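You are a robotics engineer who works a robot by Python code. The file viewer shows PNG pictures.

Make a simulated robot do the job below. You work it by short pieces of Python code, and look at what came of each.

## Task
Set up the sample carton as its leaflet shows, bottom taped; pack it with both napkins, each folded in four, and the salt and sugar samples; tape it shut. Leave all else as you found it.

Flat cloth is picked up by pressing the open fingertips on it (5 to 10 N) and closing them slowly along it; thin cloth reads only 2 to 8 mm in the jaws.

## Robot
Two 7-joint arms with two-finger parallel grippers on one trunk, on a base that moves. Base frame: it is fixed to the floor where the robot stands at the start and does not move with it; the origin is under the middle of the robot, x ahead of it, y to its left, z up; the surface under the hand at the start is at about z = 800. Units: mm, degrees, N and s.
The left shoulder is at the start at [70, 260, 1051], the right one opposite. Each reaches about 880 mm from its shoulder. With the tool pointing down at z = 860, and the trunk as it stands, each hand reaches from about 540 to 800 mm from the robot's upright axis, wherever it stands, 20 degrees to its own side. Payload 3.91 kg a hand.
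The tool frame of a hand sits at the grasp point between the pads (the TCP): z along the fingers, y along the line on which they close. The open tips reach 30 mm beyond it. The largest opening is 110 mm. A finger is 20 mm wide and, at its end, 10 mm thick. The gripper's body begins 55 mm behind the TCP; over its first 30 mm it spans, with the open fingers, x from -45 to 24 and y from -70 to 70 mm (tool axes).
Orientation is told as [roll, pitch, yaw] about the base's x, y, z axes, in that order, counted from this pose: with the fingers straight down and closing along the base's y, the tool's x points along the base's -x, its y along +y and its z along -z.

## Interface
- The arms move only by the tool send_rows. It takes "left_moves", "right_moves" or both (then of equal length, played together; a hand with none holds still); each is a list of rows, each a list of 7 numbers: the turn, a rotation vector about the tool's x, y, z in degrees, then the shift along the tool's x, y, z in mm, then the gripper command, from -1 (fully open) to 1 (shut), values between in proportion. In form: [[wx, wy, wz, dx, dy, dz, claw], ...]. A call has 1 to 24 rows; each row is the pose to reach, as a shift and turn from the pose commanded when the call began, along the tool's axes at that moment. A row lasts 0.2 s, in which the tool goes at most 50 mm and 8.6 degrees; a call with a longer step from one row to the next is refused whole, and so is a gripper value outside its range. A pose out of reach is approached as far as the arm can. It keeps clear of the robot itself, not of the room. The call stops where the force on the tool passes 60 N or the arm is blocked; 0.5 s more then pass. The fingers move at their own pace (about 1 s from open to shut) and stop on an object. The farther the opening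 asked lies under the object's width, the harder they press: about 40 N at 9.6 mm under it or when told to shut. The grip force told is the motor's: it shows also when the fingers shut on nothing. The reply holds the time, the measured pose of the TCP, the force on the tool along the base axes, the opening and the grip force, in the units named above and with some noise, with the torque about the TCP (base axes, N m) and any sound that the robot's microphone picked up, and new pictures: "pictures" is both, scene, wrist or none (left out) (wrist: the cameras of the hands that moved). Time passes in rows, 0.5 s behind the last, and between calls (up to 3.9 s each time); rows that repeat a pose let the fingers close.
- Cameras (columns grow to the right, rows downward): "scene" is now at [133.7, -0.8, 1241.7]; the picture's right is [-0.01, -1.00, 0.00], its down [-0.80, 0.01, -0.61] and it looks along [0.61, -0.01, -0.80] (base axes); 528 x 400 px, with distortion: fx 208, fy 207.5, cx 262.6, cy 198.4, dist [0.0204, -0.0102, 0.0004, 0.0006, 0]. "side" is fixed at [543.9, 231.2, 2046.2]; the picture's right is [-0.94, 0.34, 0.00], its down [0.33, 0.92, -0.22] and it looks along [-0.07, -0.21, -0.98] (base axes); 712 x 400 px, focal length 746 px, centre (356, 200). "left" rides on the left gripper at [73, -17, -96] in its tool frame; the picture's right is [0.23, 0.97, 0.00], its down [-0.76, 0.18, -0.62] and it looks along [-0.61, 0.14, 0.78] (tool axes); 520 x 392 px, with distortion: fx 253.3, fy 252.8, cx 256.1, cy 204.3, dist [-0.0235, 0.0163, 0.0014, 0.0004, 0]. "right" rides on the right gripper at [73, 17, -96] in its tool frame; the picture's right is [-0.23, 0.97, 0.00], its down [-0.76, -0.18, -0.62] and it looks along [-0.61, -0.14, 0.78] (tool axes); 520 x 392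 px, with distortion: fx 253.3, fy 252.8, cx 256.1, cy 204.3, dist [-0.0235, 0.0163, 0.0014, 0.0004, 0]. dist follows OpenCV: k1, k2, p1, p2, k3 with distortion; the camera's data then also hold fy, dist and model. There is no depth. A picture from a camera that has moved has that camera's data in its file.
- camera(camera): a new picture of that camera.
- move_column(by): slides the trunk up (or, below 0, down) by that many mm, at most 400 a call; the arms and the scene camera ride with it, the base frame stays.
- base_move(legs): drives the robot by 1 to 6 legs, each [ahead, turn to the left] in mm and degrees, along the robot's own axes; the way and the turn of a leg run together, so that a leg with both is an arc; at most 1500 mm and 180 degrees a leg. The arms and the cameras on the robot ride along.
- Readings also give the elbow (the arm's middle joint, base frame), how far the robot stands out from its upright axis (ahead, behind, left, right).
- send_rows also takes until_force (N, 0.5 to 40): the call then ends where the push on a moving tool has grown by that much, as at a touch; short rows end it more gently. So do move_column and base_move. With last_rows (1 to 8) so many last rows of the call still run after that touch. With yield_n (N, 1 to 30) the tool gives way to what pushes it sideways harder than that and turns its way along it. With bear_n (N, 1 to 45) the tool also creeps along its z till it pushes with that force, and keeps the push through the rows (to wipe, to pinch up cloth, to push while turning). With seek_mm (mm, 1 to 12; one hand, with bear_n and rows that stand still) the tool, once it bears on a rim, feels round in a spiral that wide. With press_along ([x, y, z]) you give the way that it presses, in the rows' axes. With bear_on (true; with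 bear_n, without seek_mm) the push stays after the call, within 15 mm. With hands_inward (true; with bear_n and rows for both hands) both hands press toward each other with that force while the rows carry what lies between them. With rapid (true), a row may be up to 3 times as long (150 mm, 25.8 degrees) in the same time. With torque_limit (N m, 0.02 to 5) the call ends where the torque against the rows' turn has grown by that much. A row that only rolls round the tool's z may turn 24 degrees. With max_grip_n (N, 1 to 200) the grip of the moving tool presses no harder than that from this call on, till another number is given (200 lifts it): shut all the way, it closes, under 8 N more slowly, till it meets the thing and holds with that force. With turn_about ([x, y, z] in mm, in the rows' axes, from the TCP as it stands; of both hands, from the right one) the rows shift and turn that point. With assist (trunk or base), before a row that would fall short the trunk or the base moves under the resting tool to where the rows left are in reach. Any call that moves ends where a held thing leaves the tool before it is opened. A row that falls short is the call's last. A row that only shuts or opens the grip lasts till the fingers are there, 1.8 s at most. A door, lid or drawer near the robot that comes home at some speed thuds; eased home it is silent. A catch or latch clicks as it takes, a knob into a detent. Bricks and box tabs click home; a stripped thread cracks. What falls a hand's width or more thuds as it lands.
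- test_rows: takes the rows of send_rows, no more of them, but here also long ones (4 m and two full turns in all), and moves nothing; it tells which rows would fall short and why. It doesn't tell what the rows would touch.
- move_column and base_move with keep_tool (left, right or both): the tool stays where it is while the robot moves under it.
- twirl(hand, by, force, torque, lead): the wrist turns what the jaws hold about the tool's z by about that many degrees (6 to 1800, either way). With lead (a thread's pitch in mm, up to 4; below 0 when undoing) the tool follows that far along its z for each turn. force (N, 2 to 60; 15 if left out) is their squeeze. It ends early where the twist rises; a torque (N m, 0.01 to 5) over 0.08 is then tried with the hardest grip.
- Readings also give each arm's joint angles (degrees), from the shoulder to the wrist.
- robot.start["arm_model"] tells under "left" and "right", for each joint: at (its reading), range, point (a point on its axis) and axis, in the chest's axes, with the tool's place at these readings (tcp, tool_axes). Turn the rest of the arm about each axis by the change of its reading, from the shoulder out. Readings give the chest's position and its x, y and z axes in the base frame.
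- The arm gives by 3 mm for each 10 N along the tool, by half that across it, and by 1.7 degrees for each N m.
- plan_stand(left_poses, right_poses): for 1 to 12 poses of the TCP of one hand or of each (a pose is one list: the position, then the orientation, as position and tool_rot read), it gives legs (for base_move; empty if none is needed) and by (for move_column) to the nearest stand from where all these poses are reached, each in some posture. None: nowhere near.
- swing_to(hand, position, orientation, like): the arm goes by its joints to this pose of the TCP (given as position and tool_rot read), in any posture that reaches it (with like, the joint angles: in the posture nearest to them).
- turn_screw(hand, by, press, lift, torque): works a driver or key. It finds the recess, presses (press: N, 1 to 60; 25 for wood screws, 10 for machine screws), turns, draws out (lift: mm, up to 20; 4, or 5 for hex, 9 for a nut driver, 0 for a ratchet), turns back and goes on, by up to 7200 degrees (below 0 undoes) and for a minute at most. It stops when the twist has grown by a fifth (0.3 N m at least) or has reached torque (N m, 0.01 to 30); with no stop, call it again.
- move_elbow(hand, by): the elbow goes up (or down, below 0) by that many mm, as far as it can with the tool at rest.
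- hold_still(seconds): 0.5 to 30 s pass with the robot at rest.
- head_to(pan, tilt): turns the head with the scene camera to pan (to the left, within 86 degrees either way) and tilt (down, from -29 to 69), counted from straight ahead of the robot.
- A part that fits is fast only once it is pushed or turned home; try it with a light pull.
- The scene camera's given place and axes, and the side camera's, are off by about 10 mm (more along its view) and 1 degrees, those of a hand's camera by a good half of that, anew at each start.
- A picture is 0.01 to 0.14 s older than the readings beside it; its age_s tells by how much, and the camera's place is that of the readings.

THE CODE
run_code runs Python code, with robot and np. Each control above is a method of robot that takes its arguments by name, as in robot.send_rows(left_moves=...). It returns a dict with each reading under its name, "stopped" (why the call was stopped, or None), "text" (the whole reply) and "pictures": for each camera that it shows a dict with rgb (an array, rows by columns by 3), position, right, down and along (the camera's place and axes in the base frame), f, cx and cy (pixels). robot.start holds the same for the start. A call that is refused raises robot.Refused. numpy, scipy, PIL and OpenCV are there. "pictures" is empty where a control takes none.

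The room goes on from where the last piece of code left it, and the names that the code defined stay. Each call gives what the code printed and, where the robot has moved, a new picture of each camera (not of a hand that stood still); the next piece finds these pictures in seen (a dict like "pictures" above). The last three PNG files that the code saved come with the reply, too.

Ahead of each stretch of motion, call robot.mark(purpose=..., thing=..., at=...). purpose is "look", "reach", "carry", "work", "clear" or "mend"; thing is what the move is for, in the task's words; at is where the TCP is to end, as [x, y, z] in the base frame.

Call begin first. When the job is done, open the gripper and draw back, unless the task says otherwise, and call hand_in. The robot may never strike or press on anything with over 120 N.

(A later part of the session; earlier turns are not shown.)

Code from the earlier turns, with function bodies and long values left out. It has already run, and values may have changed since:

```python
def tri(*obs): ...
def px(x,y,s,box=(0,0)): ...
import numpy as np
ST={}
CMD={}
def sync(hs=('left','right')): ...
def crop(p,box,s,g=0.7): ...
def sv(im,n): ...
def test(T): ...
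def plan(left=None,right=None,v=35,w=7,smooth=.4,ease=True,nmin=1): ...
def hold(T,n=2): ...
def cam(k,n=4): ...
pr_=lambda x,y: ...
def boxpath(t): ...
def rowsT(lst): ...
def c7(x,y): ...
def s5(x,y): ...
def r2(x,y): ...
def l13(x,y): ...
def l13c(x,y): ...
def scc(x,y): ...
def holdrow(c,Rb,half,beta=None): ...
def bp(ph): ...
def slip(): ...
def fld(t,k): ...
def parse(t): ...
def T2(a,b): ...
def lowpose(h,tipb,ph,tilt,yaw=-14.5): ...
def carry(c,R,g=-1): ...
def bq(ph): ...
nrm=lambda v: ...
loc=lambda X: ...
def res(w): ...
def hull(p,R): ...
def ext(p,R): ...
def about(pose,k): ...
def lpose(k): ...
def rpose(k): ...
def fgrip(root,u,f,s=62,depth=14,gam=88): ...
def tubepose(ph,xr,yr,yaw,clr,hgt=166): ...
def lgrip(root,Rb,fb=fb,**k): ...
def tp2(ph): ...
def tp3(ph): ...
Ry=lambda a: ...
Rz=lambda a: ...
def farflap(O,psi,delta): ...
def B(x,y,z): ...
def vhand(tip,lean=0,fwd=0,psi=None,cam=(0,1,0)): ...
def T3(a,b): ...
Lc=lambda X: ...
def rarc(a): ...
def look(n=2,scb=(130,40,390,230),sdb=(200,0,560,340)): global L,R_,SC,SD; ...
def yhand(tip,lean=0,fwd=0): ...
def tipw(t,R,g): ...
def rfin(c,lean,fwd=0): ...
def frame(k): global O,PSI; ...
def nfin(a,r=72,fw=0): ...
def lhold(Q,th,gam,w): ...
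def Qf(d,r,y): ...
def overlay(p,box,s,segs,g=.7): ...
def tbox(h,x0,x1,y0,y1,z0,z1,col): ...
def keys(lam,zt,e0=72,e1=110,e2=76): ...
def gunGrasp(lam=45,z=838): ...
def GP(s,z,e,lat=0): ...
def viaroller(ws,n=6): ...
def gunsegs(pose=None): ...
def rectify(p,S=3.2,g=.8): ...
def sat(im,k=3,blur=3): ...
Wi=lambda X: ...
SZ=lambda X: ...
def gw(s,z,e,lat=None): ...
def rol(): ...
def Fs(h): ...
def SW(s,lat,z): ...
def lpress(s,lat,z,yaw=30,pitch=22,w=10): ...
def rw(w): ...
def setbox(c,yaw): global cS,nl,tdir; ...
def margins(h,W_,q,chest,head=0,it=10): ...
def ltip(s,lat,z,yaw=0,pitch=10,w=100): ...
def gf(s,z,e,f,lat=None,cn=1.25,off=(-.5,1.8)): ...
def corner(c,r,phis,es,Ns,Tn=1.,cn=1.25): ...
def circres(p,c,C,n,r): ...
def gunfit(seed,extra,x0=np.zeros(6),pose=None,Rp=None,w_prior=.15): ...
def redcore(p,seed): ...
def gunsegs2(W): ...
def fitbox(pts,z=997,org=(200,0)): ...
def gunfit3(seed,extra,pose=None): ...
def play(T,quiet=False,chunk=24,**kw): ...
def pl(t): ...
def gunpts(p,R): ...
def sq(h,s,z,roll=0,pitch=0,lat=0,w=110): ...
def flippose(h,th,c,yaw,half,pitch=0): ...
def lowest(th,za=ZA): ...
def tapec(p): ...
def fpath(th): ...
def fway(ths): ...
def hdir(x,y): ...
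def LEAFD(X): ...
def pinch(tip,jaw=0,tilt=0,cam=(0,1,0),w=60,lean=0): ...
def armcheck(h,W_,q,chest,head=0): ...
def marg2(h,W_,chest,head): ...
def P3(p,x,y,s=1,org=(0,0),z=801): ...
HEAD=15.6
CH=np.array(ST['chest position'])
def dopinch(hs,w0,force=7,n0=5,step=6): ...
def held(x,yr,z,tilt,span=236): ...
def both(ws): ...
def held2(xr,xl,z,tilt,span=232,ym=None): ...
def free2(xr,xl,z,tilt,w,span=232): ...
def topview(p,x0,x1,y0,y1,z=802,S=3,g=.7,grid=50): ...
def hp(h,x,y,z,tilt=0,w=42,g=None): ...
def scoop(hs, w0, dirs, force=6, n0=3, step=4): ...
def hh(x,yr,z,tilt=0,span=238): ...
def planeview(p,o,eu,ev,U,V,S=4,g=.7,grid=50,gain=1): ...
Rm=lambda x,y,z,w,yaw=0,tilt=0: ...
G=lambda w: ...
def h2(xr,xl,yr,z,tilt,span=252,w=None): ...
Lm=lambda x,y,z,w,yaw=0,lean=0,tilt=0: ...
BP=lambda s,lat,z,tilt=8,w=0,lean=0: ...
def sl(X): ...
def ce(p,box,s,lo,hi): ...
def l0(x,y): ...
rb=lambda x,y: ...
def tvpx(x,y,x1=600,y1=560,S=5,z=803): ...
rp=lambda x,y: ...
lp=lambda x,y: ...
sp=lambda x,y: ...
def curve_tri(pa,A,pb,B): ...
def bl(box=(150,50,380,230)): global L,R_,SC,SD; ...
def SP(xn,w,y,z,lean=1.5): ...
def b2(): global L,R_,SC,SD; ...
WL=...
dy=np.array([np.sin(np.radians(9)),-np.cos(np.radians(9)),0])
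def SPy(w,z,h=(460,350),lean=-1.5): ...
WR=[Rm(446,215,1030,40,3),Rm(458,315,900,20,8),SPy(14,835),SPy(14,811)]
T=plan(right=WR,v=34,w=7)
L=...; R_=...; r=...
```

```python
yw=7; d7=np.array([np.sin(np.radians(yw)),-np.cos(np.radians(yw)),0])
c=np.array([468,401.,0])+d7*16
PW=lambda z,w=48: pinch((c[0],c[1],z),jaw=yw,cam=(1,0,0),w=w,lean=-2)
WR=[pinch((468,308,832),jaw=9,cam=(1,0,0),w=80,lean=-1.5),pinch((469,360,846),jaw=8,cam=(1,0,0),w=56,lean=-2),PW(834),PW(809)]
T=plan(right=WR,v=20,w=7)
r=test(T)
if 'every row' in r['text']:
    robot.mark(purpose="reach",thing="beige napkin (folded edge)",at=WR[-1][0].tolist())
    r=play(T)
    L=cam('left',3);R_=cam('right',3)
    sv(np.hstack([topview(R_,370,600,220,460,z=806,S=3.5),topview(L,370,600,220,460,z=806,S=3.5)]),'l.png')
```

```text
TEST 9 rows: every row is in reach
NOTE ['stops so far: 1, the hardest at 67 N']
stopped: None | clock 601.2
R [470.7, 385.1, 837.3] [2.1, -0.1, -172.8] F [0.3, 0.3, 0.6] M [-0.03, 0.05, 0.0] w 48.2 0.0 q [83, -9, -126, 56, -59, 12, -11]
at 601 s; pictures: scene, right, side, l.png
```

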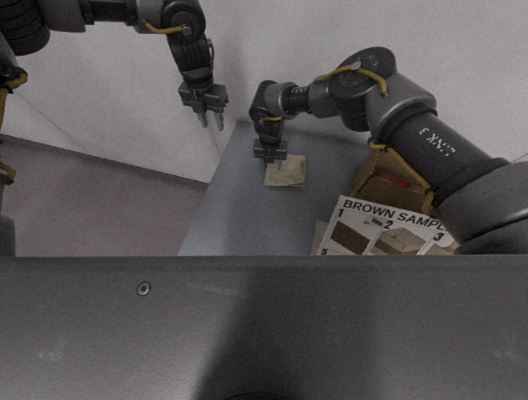

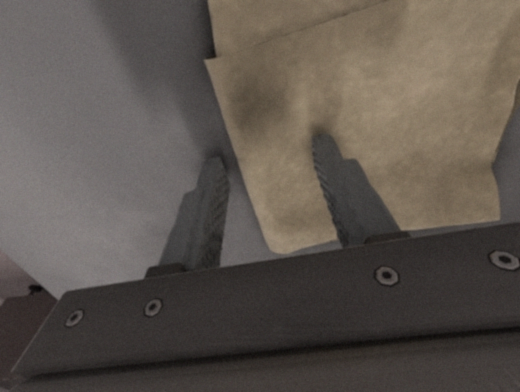

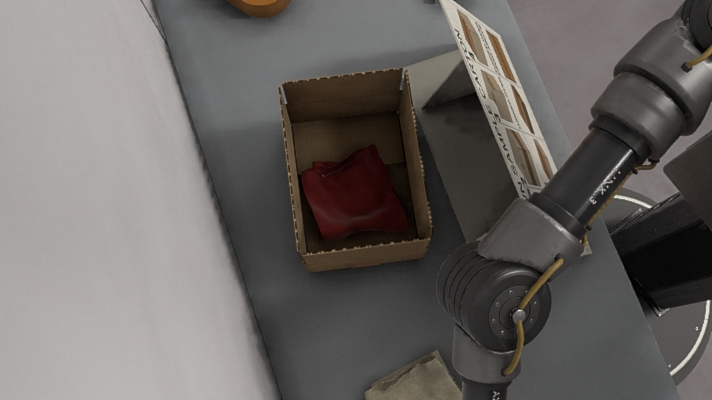

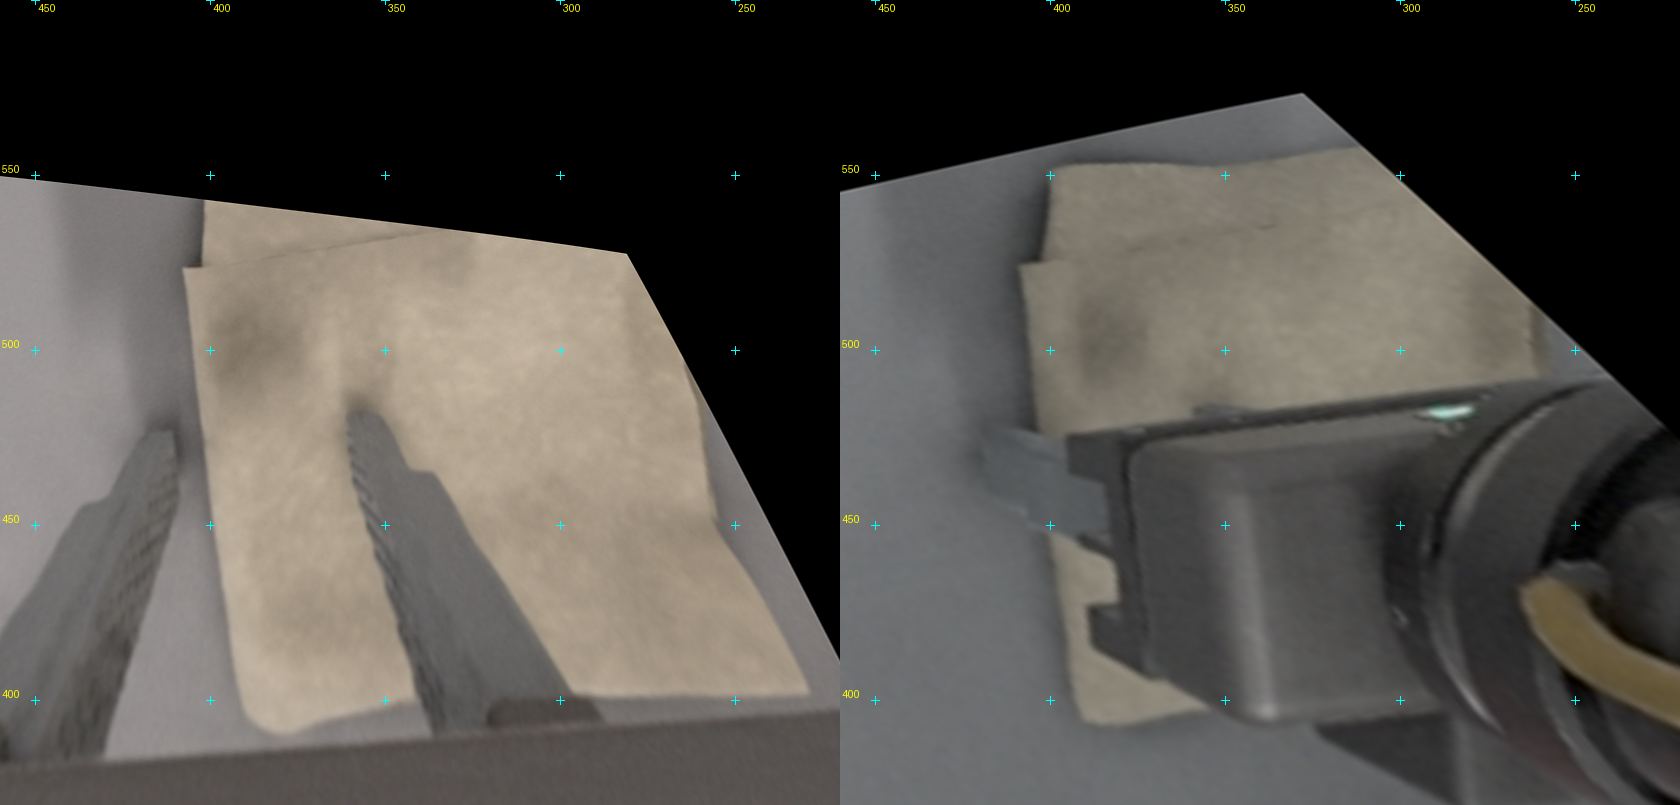

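```python
r=scoop(['right'],48,{'right':d7},force=7)
sync(['right'])
p0=CMD['right'][0]
WR=[G(Rm(473,358,830,0,7)),G(Rm(476,332,885,0,7)),G(Rm(476,305,945,0,5))]
robot.mark(purpose="carry",thing="beige napkin",at=BP(-58,-6,832)[0].tolist())
r=play(plan(right=WR,v=20,w=7))
L=cam('left',3);R_=cam('right',3);SC=cam('scene',4)
sv(crop(SC,(220,100,370,210),8),'sc.png'); sv(crop(L,(320,0,520,200),5),'l.png')
```

```text
NOTE ['left_mean force: [1.05, 0.47, 0.49]', 'right_mean force: [-0.14, 1.33, 6.62]', 'stops so far: 1, the hardest at 67 N']
stopped: None | clock 604.8
R [472.7, 363.2, 832.2] [2.2, 0.0, -173.1] F [0.3, 1.4, 6.1] M [-0.04, 0.06, 0.01] w 4.2 40.2 q [83, -6, -125, 60, -58, 10, -11]
NOTE ['stops so far: 1, the hardest at 67 N']
stopped: None | clock 607.3
R [476.1, 303.9, 972.7] [-0.2, 0.1, -174.6] F [0.2, 0.9, 0.6] M [-0.14, 0.02, 0.02] w 4.2 40.2 q [98, 10, -115, 87, -66, 9, -3]
at 609 s; pictures: scene, right, side, sc.png, l.png
```

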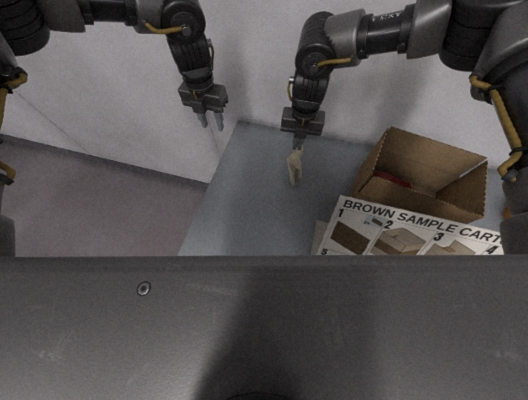

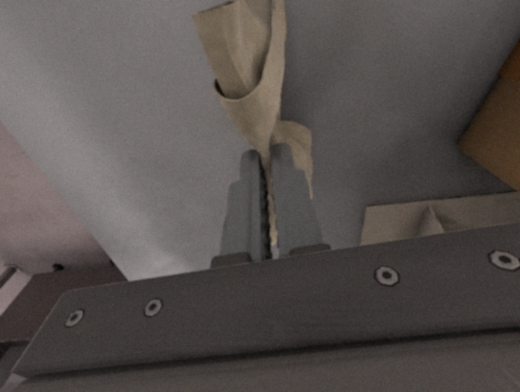

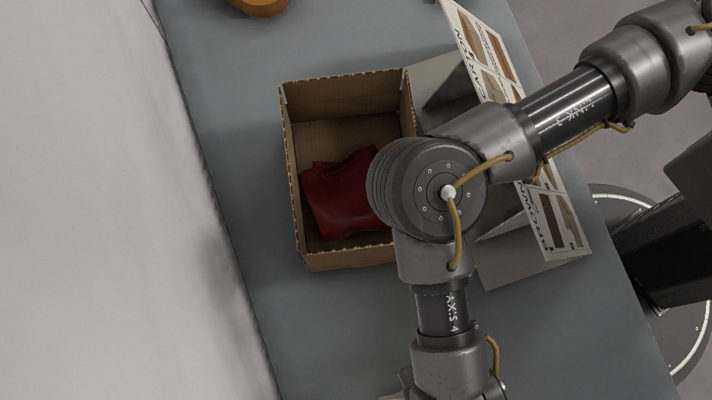

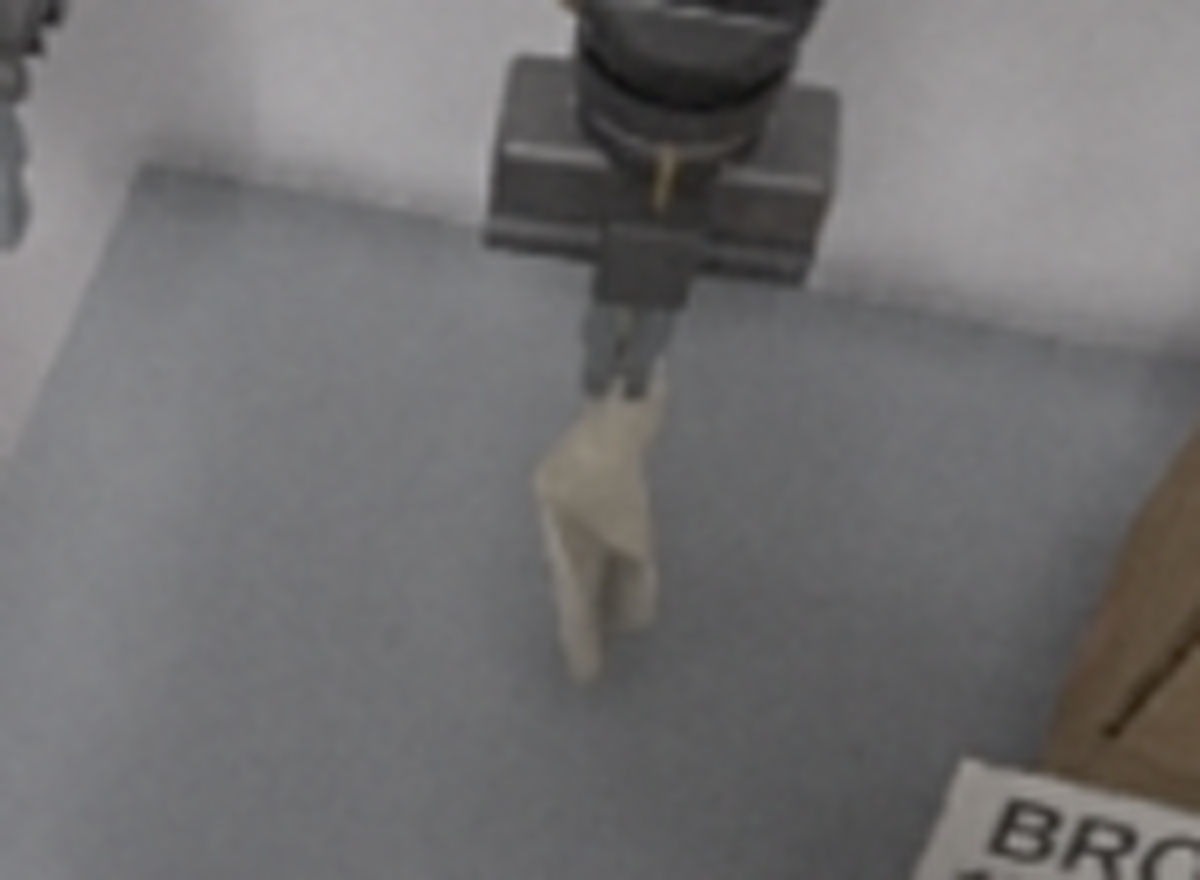

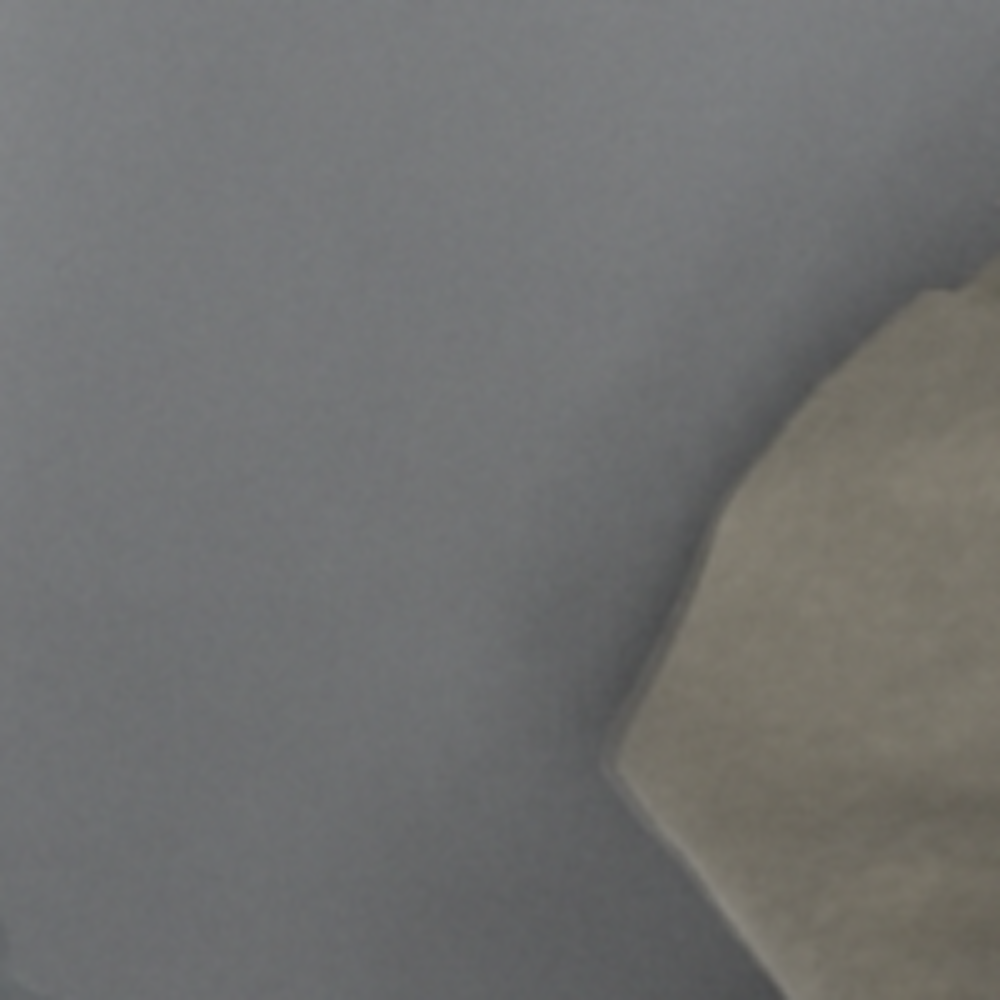

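```python
print(tri((SC,*px(585,685,8,(220,100))),(L,*px(610,765,5,(320,0)))))
print(tri((SC,*px(537,483,8,(220,100))),(R_,300,125)))
qR=np.array(ST['right_joint angles'])
WR=[G(Rm(468,262,1065,0,2)),G(Rm(460,170,1146,0,-7,4)),BP(-80,-6,1152),BP(-25,-6,1138)]
WI=[BP(15,-6,1075),BP(52,-6,1005),BP(66,-6,955),BP(56,-6,932),BP(20,-6,908,lean=2),BP(-15,-6,882,lean=4),BP(-45,-6,858,lean=7),BP(-59,-6,842,lean=8),BP(-58,-6,828,lean=8)]
armcheck('right',WR+WI,qR,CH,HEAD)
for w in WI:
    p,R=w[:2]; pts=[p+R@np.array(v) for v in[(24,66,-55),(24,-66,-55),(-45,25,-60),(-45,-25,-60),(98,30,-85),(98,-5,-85),(98,30,-115)]]
    print([tuple(np.round(sl(x)).astype(int)) for x in pts])
```

```text
(array([415.3, 287.8, 805.9]), [1.1, 1.1])
(array([466.6, 303.5, 884.3]), [23.7, 23.7])
  r [ 468.  262. 1095.] err 0 marg 20 [118, 16, -120, 100, -64, 23, 6] el [ 400.   42. 1439.] leaf 234 xmax 468
  r [ 458.  170. 1176.] err 0 marg 17 [132, 28, -123, 113, -67, 26, 13] el [ 355.  -49. 1500.] leaf 254 xmax 454
  r [ 462.   25. 1182.] err 0 marg 10 [141, 47, -131, 121, -74, 20, 3] el [ 307. -173. 1483.] leaf 258 xmax 454
  r [ 450.  -28. 1168.] err 0 marg 7 [145, 55, -135, 123, -77, 17, -3] el [ 283. -219. 1458.] leaf 240 xmax 442
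  r [ 442.  -68. 1105.] err 0 marg 5 [138, 65, -134, 125, -79, 7, -8] el [ 279. -257. 1399.] leaf 195 xmax 434
  r [ 434. -104. 1035.] err 0 marg 6 [124, 74, -128, 123, -78, -3, -16] el [ 265. -285. 1335.] leaf 161 xmax 426
  r [ 431. -117.  985.] err 0 marg 9 [108, 77, -120, 120, -75, -10, -21] el [ 260. -293. 1300.] leaf 152 xmax 423
  r [ 433. -108.  962.] err 0 marg 12 [101, 75, -117, 119, -72, -13, -20] el [ 272. -286. 1290.] leaf 151 xmax 425
  r [441. -73. 938.] err 0 marg 16 [93, 71, -112, 118, -68, -15, -18] el [ 295. -269. 1275.] leaf 153 xmax 432
  r [448. -40. 912.] err 0 marg 19 [85, 67, -108, 116, -65, -18, -16] el [ 315. -250. 1256.] leaf 156 xmax 439
  r [454. -12. 887.] err 0 marg 23 [78, 64, -102, 113, -61, -20, -17] el [ 324. -238. 1231.] leaf 156 xmax 444
  r [456.   1. 871.] err 0 marg 25 [74, 62, -100, 111, -59, -21, -18] el [ 329. -230. 1218.] leaf 157 xmax 447
  r [456.  -0. 857.] err 0 marg 26 [70, 62, -97, 109, -58, -22, -21] el [ 326. -230. 1205.] leaf 149 xmax 446
[(np.int64(81), np.int64(6), np.int64(1162)), (np.int64(-51), np.int64(6), np.int64(1162)), (np.int64(40), np.int64(-63), np.int64(1158)), (np.int64(-10), np.int64(-63), np.int64(1158)), (np.int64(45), np.int64(75), np.int64(1202)), (np.int64(10), np.int64(75), np.int64(1202)), (np.int64(45), np.int64(71), np.int64(1232))]
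[(np.int64(118), np.int64(6), np.int64(1092)), (np.int64(-14), np.int64(6), np.int64(1092)), (np.int64(77), np.int64(-63), np.int64(1088)), (np.int64(27), np.int64(-63), np.int64(1088)), (np.int64(82), np.int64(75), np.int64(1132)), (np.int64(47), np.int64(75), np.int64(1132)), (np.int64(82), np.int64(71), np.int64(1162))]
[(np.int64(132), np.int64(6), np.int64(1042)), (np.int64(0), np.int64(6), np.int64(1042)), (np.int64(91), np.int64(-63), np.int64(1038)), (np.int64(41), np.int64(-63), np.int64(1038)), (np.int64(96), np.int64(75), np.int64(1082)), (np.int64(61), np.int64(75), np.int64(1082)), (np.int64(96), np.int64(71), np.int64(1112))]
[(np.int64(122), np.int64(6), np.int64(1020)), (np.int64(-10), np.int64(6), np.int64(1020)), (np.int64(81), np.int64(-63), np.int64(1015)), (np.int64(31), np.int64(-63), np.int64(1015)), (np.int64(86), np.int64(75), np.int64(1060)), (np.int64(51), np.int64(75), np.int64(1060)), (np.int64(86), np.int64(71), np.int64(1089))]
[(np.int64(89), np.int64(6), np.int64(993)), (np.int64(-43), np.int64(6), np.int64(998)), (np.int64(48), np.int64(-63), np.int64(990)), (np.int64(-2), np.int64(-63), np.int64(992)), (np.int64(54), np.int64(75), np.int64(1034)), (np.int64(20), np.int64(75), np.int64(1036)), (np.int64(56), np.int64(71), np.int64(1064))]
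[(np.int64(57), np.int64(6), np.int64(965)), (np.int64(-75), np.int64(6), np.int64(974)), (np.int64(16), np.int64(-63), np.int64(963)), (np.int64(-34), np.int64(-63), np.int64(966)), (np.int64(24), np.int64(75), np.int64(1007)), (np.int64(-11), np.int64(75), np.int64(1010)), (np.int64(26), np.int64(71), np.int64(1037))]
[(np.int64(31), np.int64(6), np.int64(937)), (np.int64(-100), np.int64(6), np.int64(953)), (np.int64(-10), np.int64(-63), np.int64(937)), (np.int64(-60), np.int64(-63), np.int64(943)), (np.int64(0), np.int64(75), np.int64(981)), (np.int64(-34), np.int64(75), np.int64(985)), (np.int64(4), np.int64(71), np.int64(1010))]
[(np.int64(18), np.int64(6), np.int64(920)), (np.int64(-112), np.int64(6), np.int64(938)), (np.int64(-23), np.int64(-63), np.int64(921)), (np.int64(-72), np.int64(-63), np.int64(928)), (np.int64(-12), np.int64(75), np.int64(964)), (np.int64(-46), np.int64(75), np.int64(969)), (np.int64(-7), np.int64(71), np.int64(994))]
[(np.int64(20), np.int64(6), np.int64(906)), (np.int64(-111), np.int64(6), np.int64(924)), (np.int64(-22), np.int64(-63), np.int64(907)), (np.int64(-71), np.int64(-63), np.int64(914)), (np.int64(-10), np.int64(75), np.int64(950)), (np.int64(-45), np.int64(75), np.int64(955)), (np.int64(-6), np.int64(71), np.int64(980))]
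at 609 s; pictures: none, as the robot has not moved
```

```python
WR=[G(Rm(468,262,1070,0,2)),G(Rm(462,175,1154,0,-7,4)),BP(-80,-4,1158),BP(-25,-4,1146)]
T=plan(right=WR,v=30,w=7)
r=test(T)
if 'every row' in r['text']:
    r=play(T)
    R_=cam('right',3);SC=cam('scene',4);SD=cam('side',3)
    sv(crop(SC,(330,40,500,240),6),'sc.png'); sv(crop(SD,(250,40,470,290),4),'sd.png')
```

```text
TEST 17 rows: every row is in reach
NOTE ['stops so far: 1, the hardest at 67 N']
stopped: None | clock 612.5
R [453.4, -30.0, 1172.3] [0.0, 7.8, 168.3] F [0.4, 0.5, 0.4] M [-0.07, 0.06, 0.02] w 4.2 40.2 q [143, 56, -132, 122, -79, 17, -5]
at 613 s; pictures: scene, right, side, sc.png, sd.png
```

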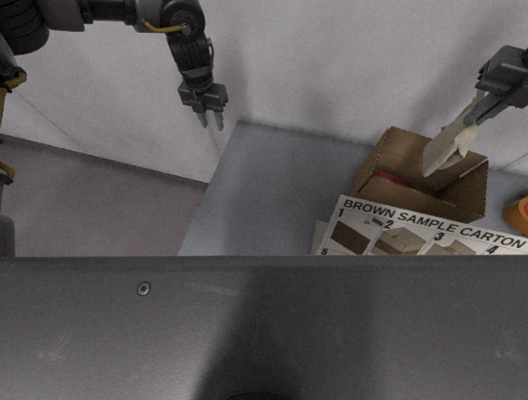

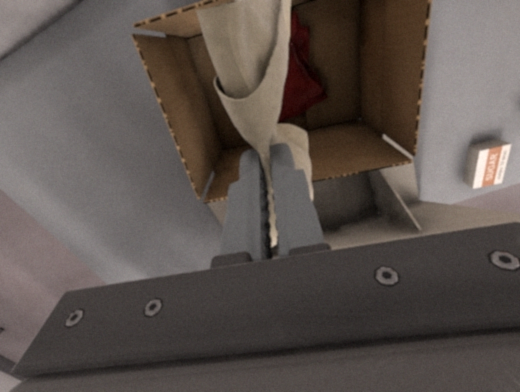

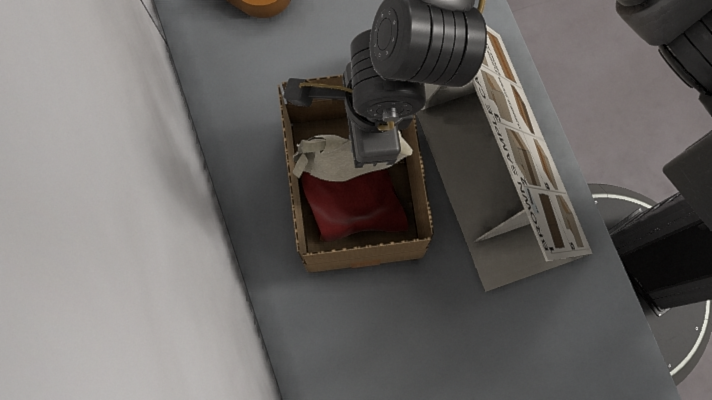

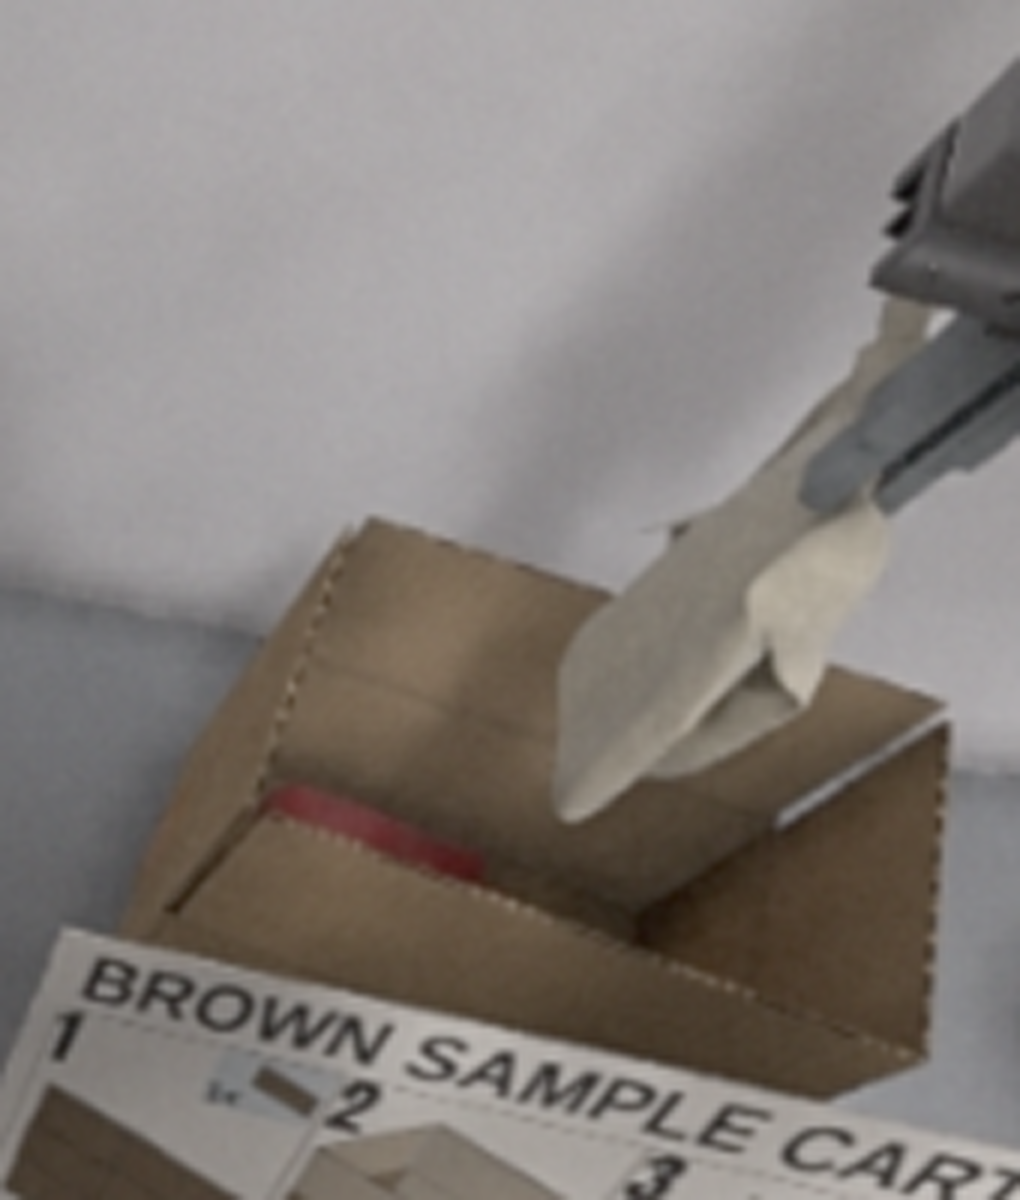

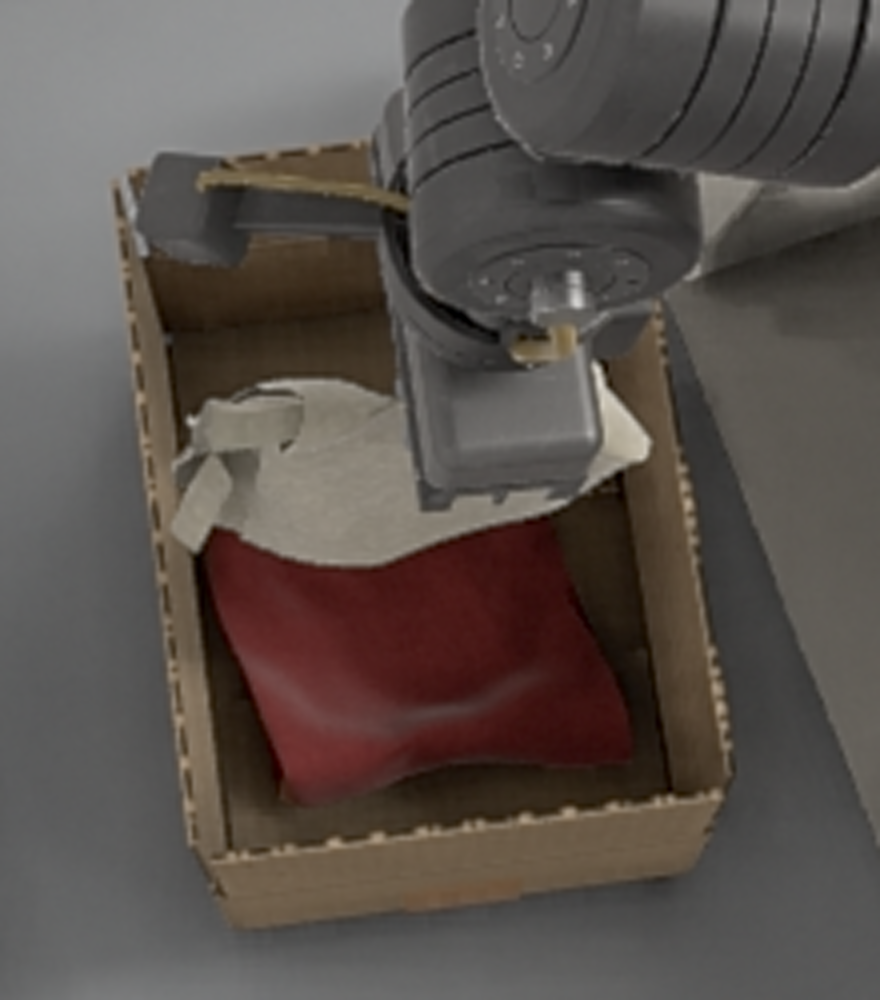

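```python
for (x,y,z) in [(173,535,1140),(173,535,1100),(175,465,1100),(175,465,1040),(652,448,1015),(652,448,1060),(370,567,1030),(310,378,1050)]:
    print((x,y,z),np.round(sl(P3(SD,x,y,4,(250,40),z))))
print(tri((SD,*px(652,448,4,(250,40))),(SC,*px(566,822,6,(330,40)))))
X,_=tri((SD,*px(652,448,4,(250,40))),(SC,*px(566,822,6,(330,40)))); print(sl(X))
for (x,y) in [(113,178),(188,845),(730,785),(215,858),(720,793)]: print(np.round(sl(P3(SD,x,y,4,(250,40),997))))
```

```text
(173, 535, 1140) [ -52.   82. 1140.]
(173, 535, 1100) [ -41.   84. 1100.]
(175, 465, 1100) [ -17.   81. 1100.]
(175, 465, 1040) [   1.   84. 1040.]
(652, 448, 1015) [  -8.  -85. 1015.]
(652, 448, 1060) [ -21.  -80. 1060.]
(370, 567, 1030) [ -42.   21. 1030.]
(310, 378, 1050) [  23.   33. 1050.]
(array([ 380.5,  -15.6, 1036.6]), [8.3, 8.3])
(-23.0, -81.1, 1036.6)
[129.  97. 997.]
[-126.   98.  997.]
[-131.  -96.  997.]
[-132.   90.  997.]
[-133.  -92.  997.]
at 613 s; pictures: none, as the robot has not moved
```

```python
WI=[BP(15,-4,1085),BP(52,-4,1015),BP(66,-4,968),BP(56,-4,944),BP(20,-4,917,lean=2),BP(-15,-4,888,lean=4),BP(-45,-4,864,lean=7),BP(-59,-4,850,lean=8)]
T=plan(right=WI,v=18,w=6)
r=test(T)
if 'every row' in r['text']:
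    r=play(T)
    R_=cam('right',3);SD=cam('side',3)
    sv(crop(SD,(250,40,470,290),4),'sd.png'); sv(crop(R_,(0,0,520,300),3),'r.png')
```

```text
TEST 23 rows: every row is in reach
NOTE ['stops so far: 1, the hardest at 67 N']
stopped: None | clock 618.3
R [459.2, -0.9, 876.3] [-8.2, 8.2, 167.0] F [0.2, 0.2, 0.6] M [-0.06, 0.03, 0.03] w 4.2 40.0 q [88, 60, -121, 112, -49, -18, -16]
at 618 s; pictures: scene, right, side, sd.png, r.png
```

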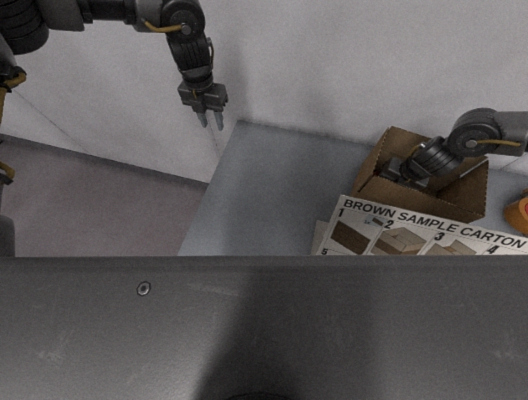

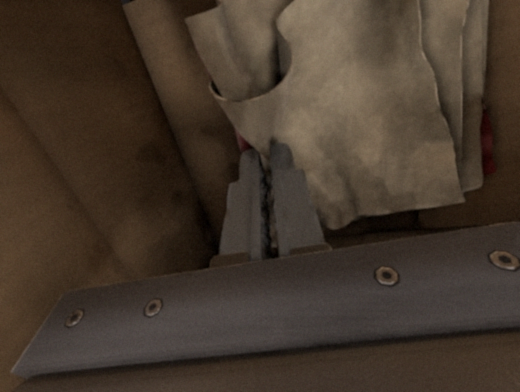

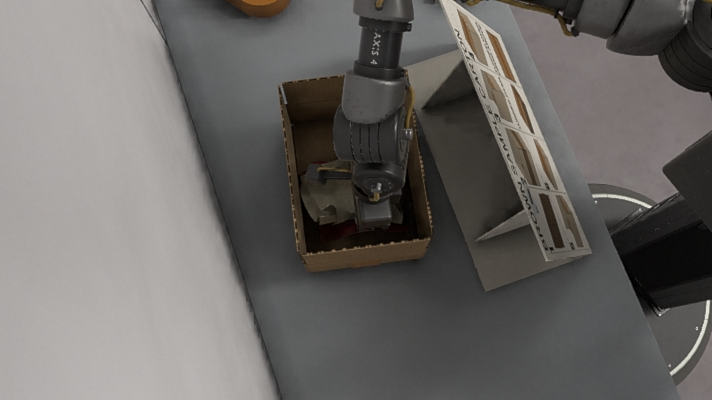

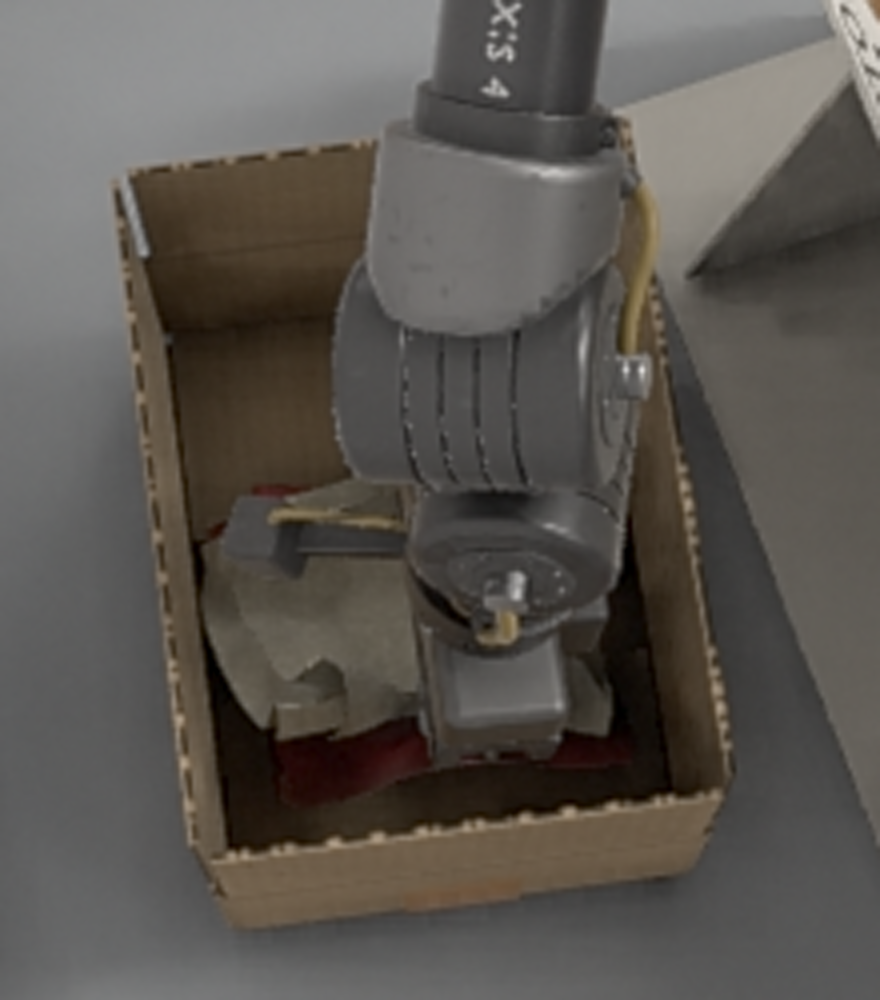

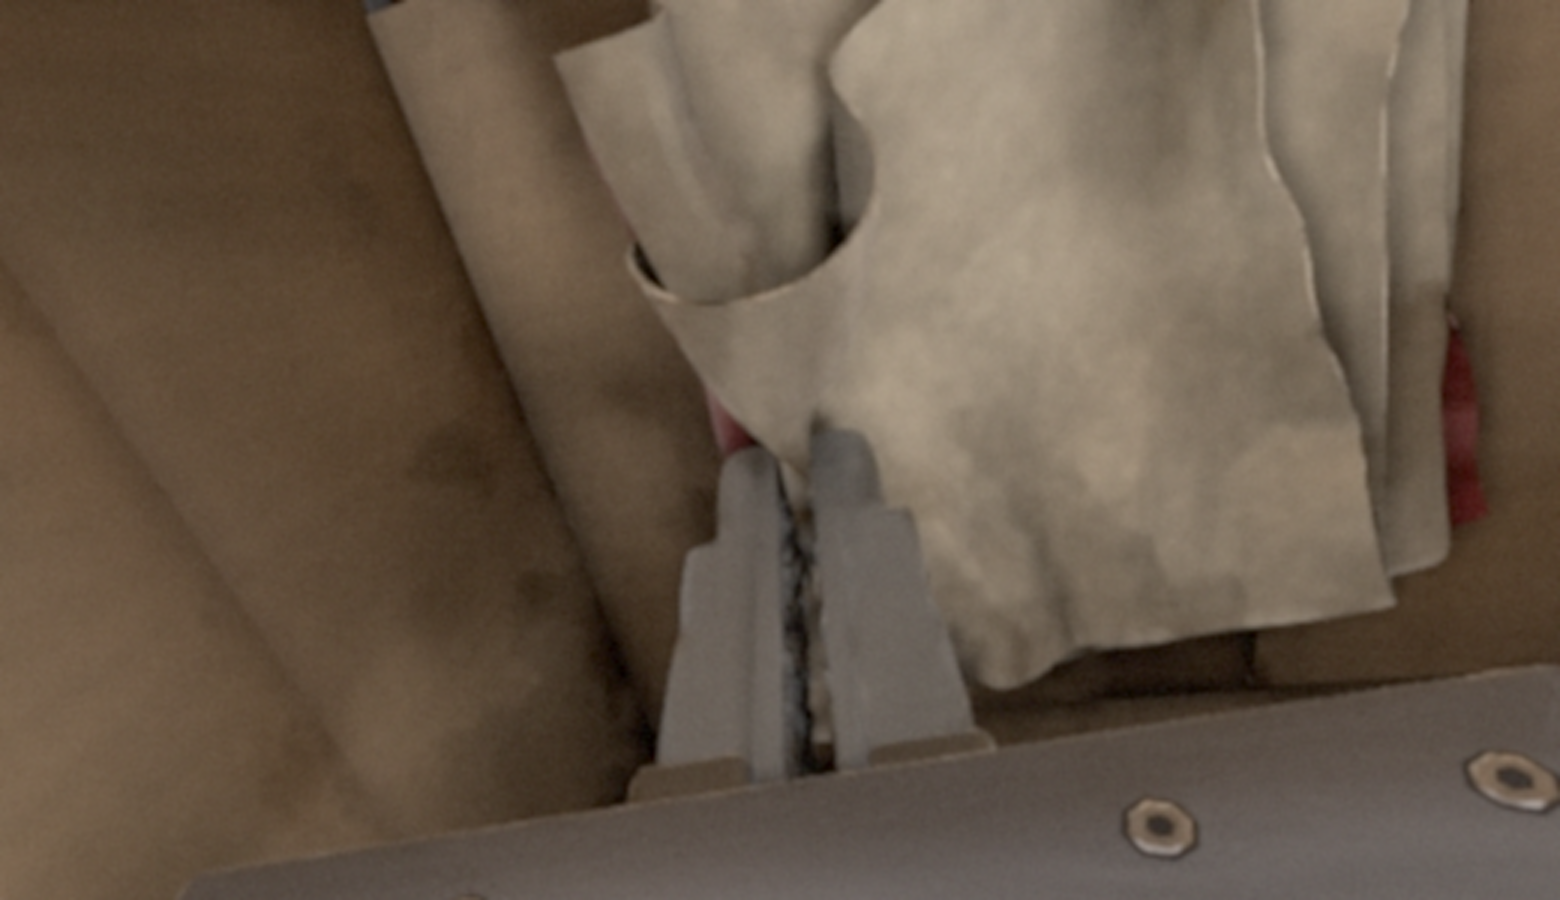

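```python
r=play(plan(right=[BP(-59,-4,833,lean=8)],v=10),quiet=True)
robot.mark(purpose="clear",thing="beige napkin",at=BP(-30,-4,1015)[0].tolist())
r=play({'right':[BP(-62,-4,832,w=12,lean=9),BP(-66,-4,832,w=20,lean=10),BP(-71,-4,833,w=22,lean=12)]},quiet=True)
WO=[BP(-80,-4,840,w=22,lean=15),BP(-79,-4,866,w=22,lean=15),BP(-55,-4,905,w=26,lean=8),BP(-35,-4,945,w=26,lean=2)]
r=play(plan(right=WO,v=18,w=6))
R_=cam('right',3);SD=cam('side',3)
sv(crop(SD,(250,40,470,290),4),'sd.png'); sv(crop(R_,(60,0,460,260),4),'r.png')
```

```text
NOTE ['stops so far: 1, the hardest at 67 N']
NOTE ['stops so far: 1, the hardest at 67 N']
NOTE ['stops so far: 1, the hardest at 67 N']
stopped: None | clock 622.3
R [455.3, -21.4, 972.0] [-2.0, 8.0, 168.0] F [0.3, 0.1, 0.6] M [-0.01, 0.04, 0.0] w 25.4 0.1 q [104, 61, -121, 120, -68, -11, -7]
at 622 s; pictures: scene, right, side, sd.png, r.png
```

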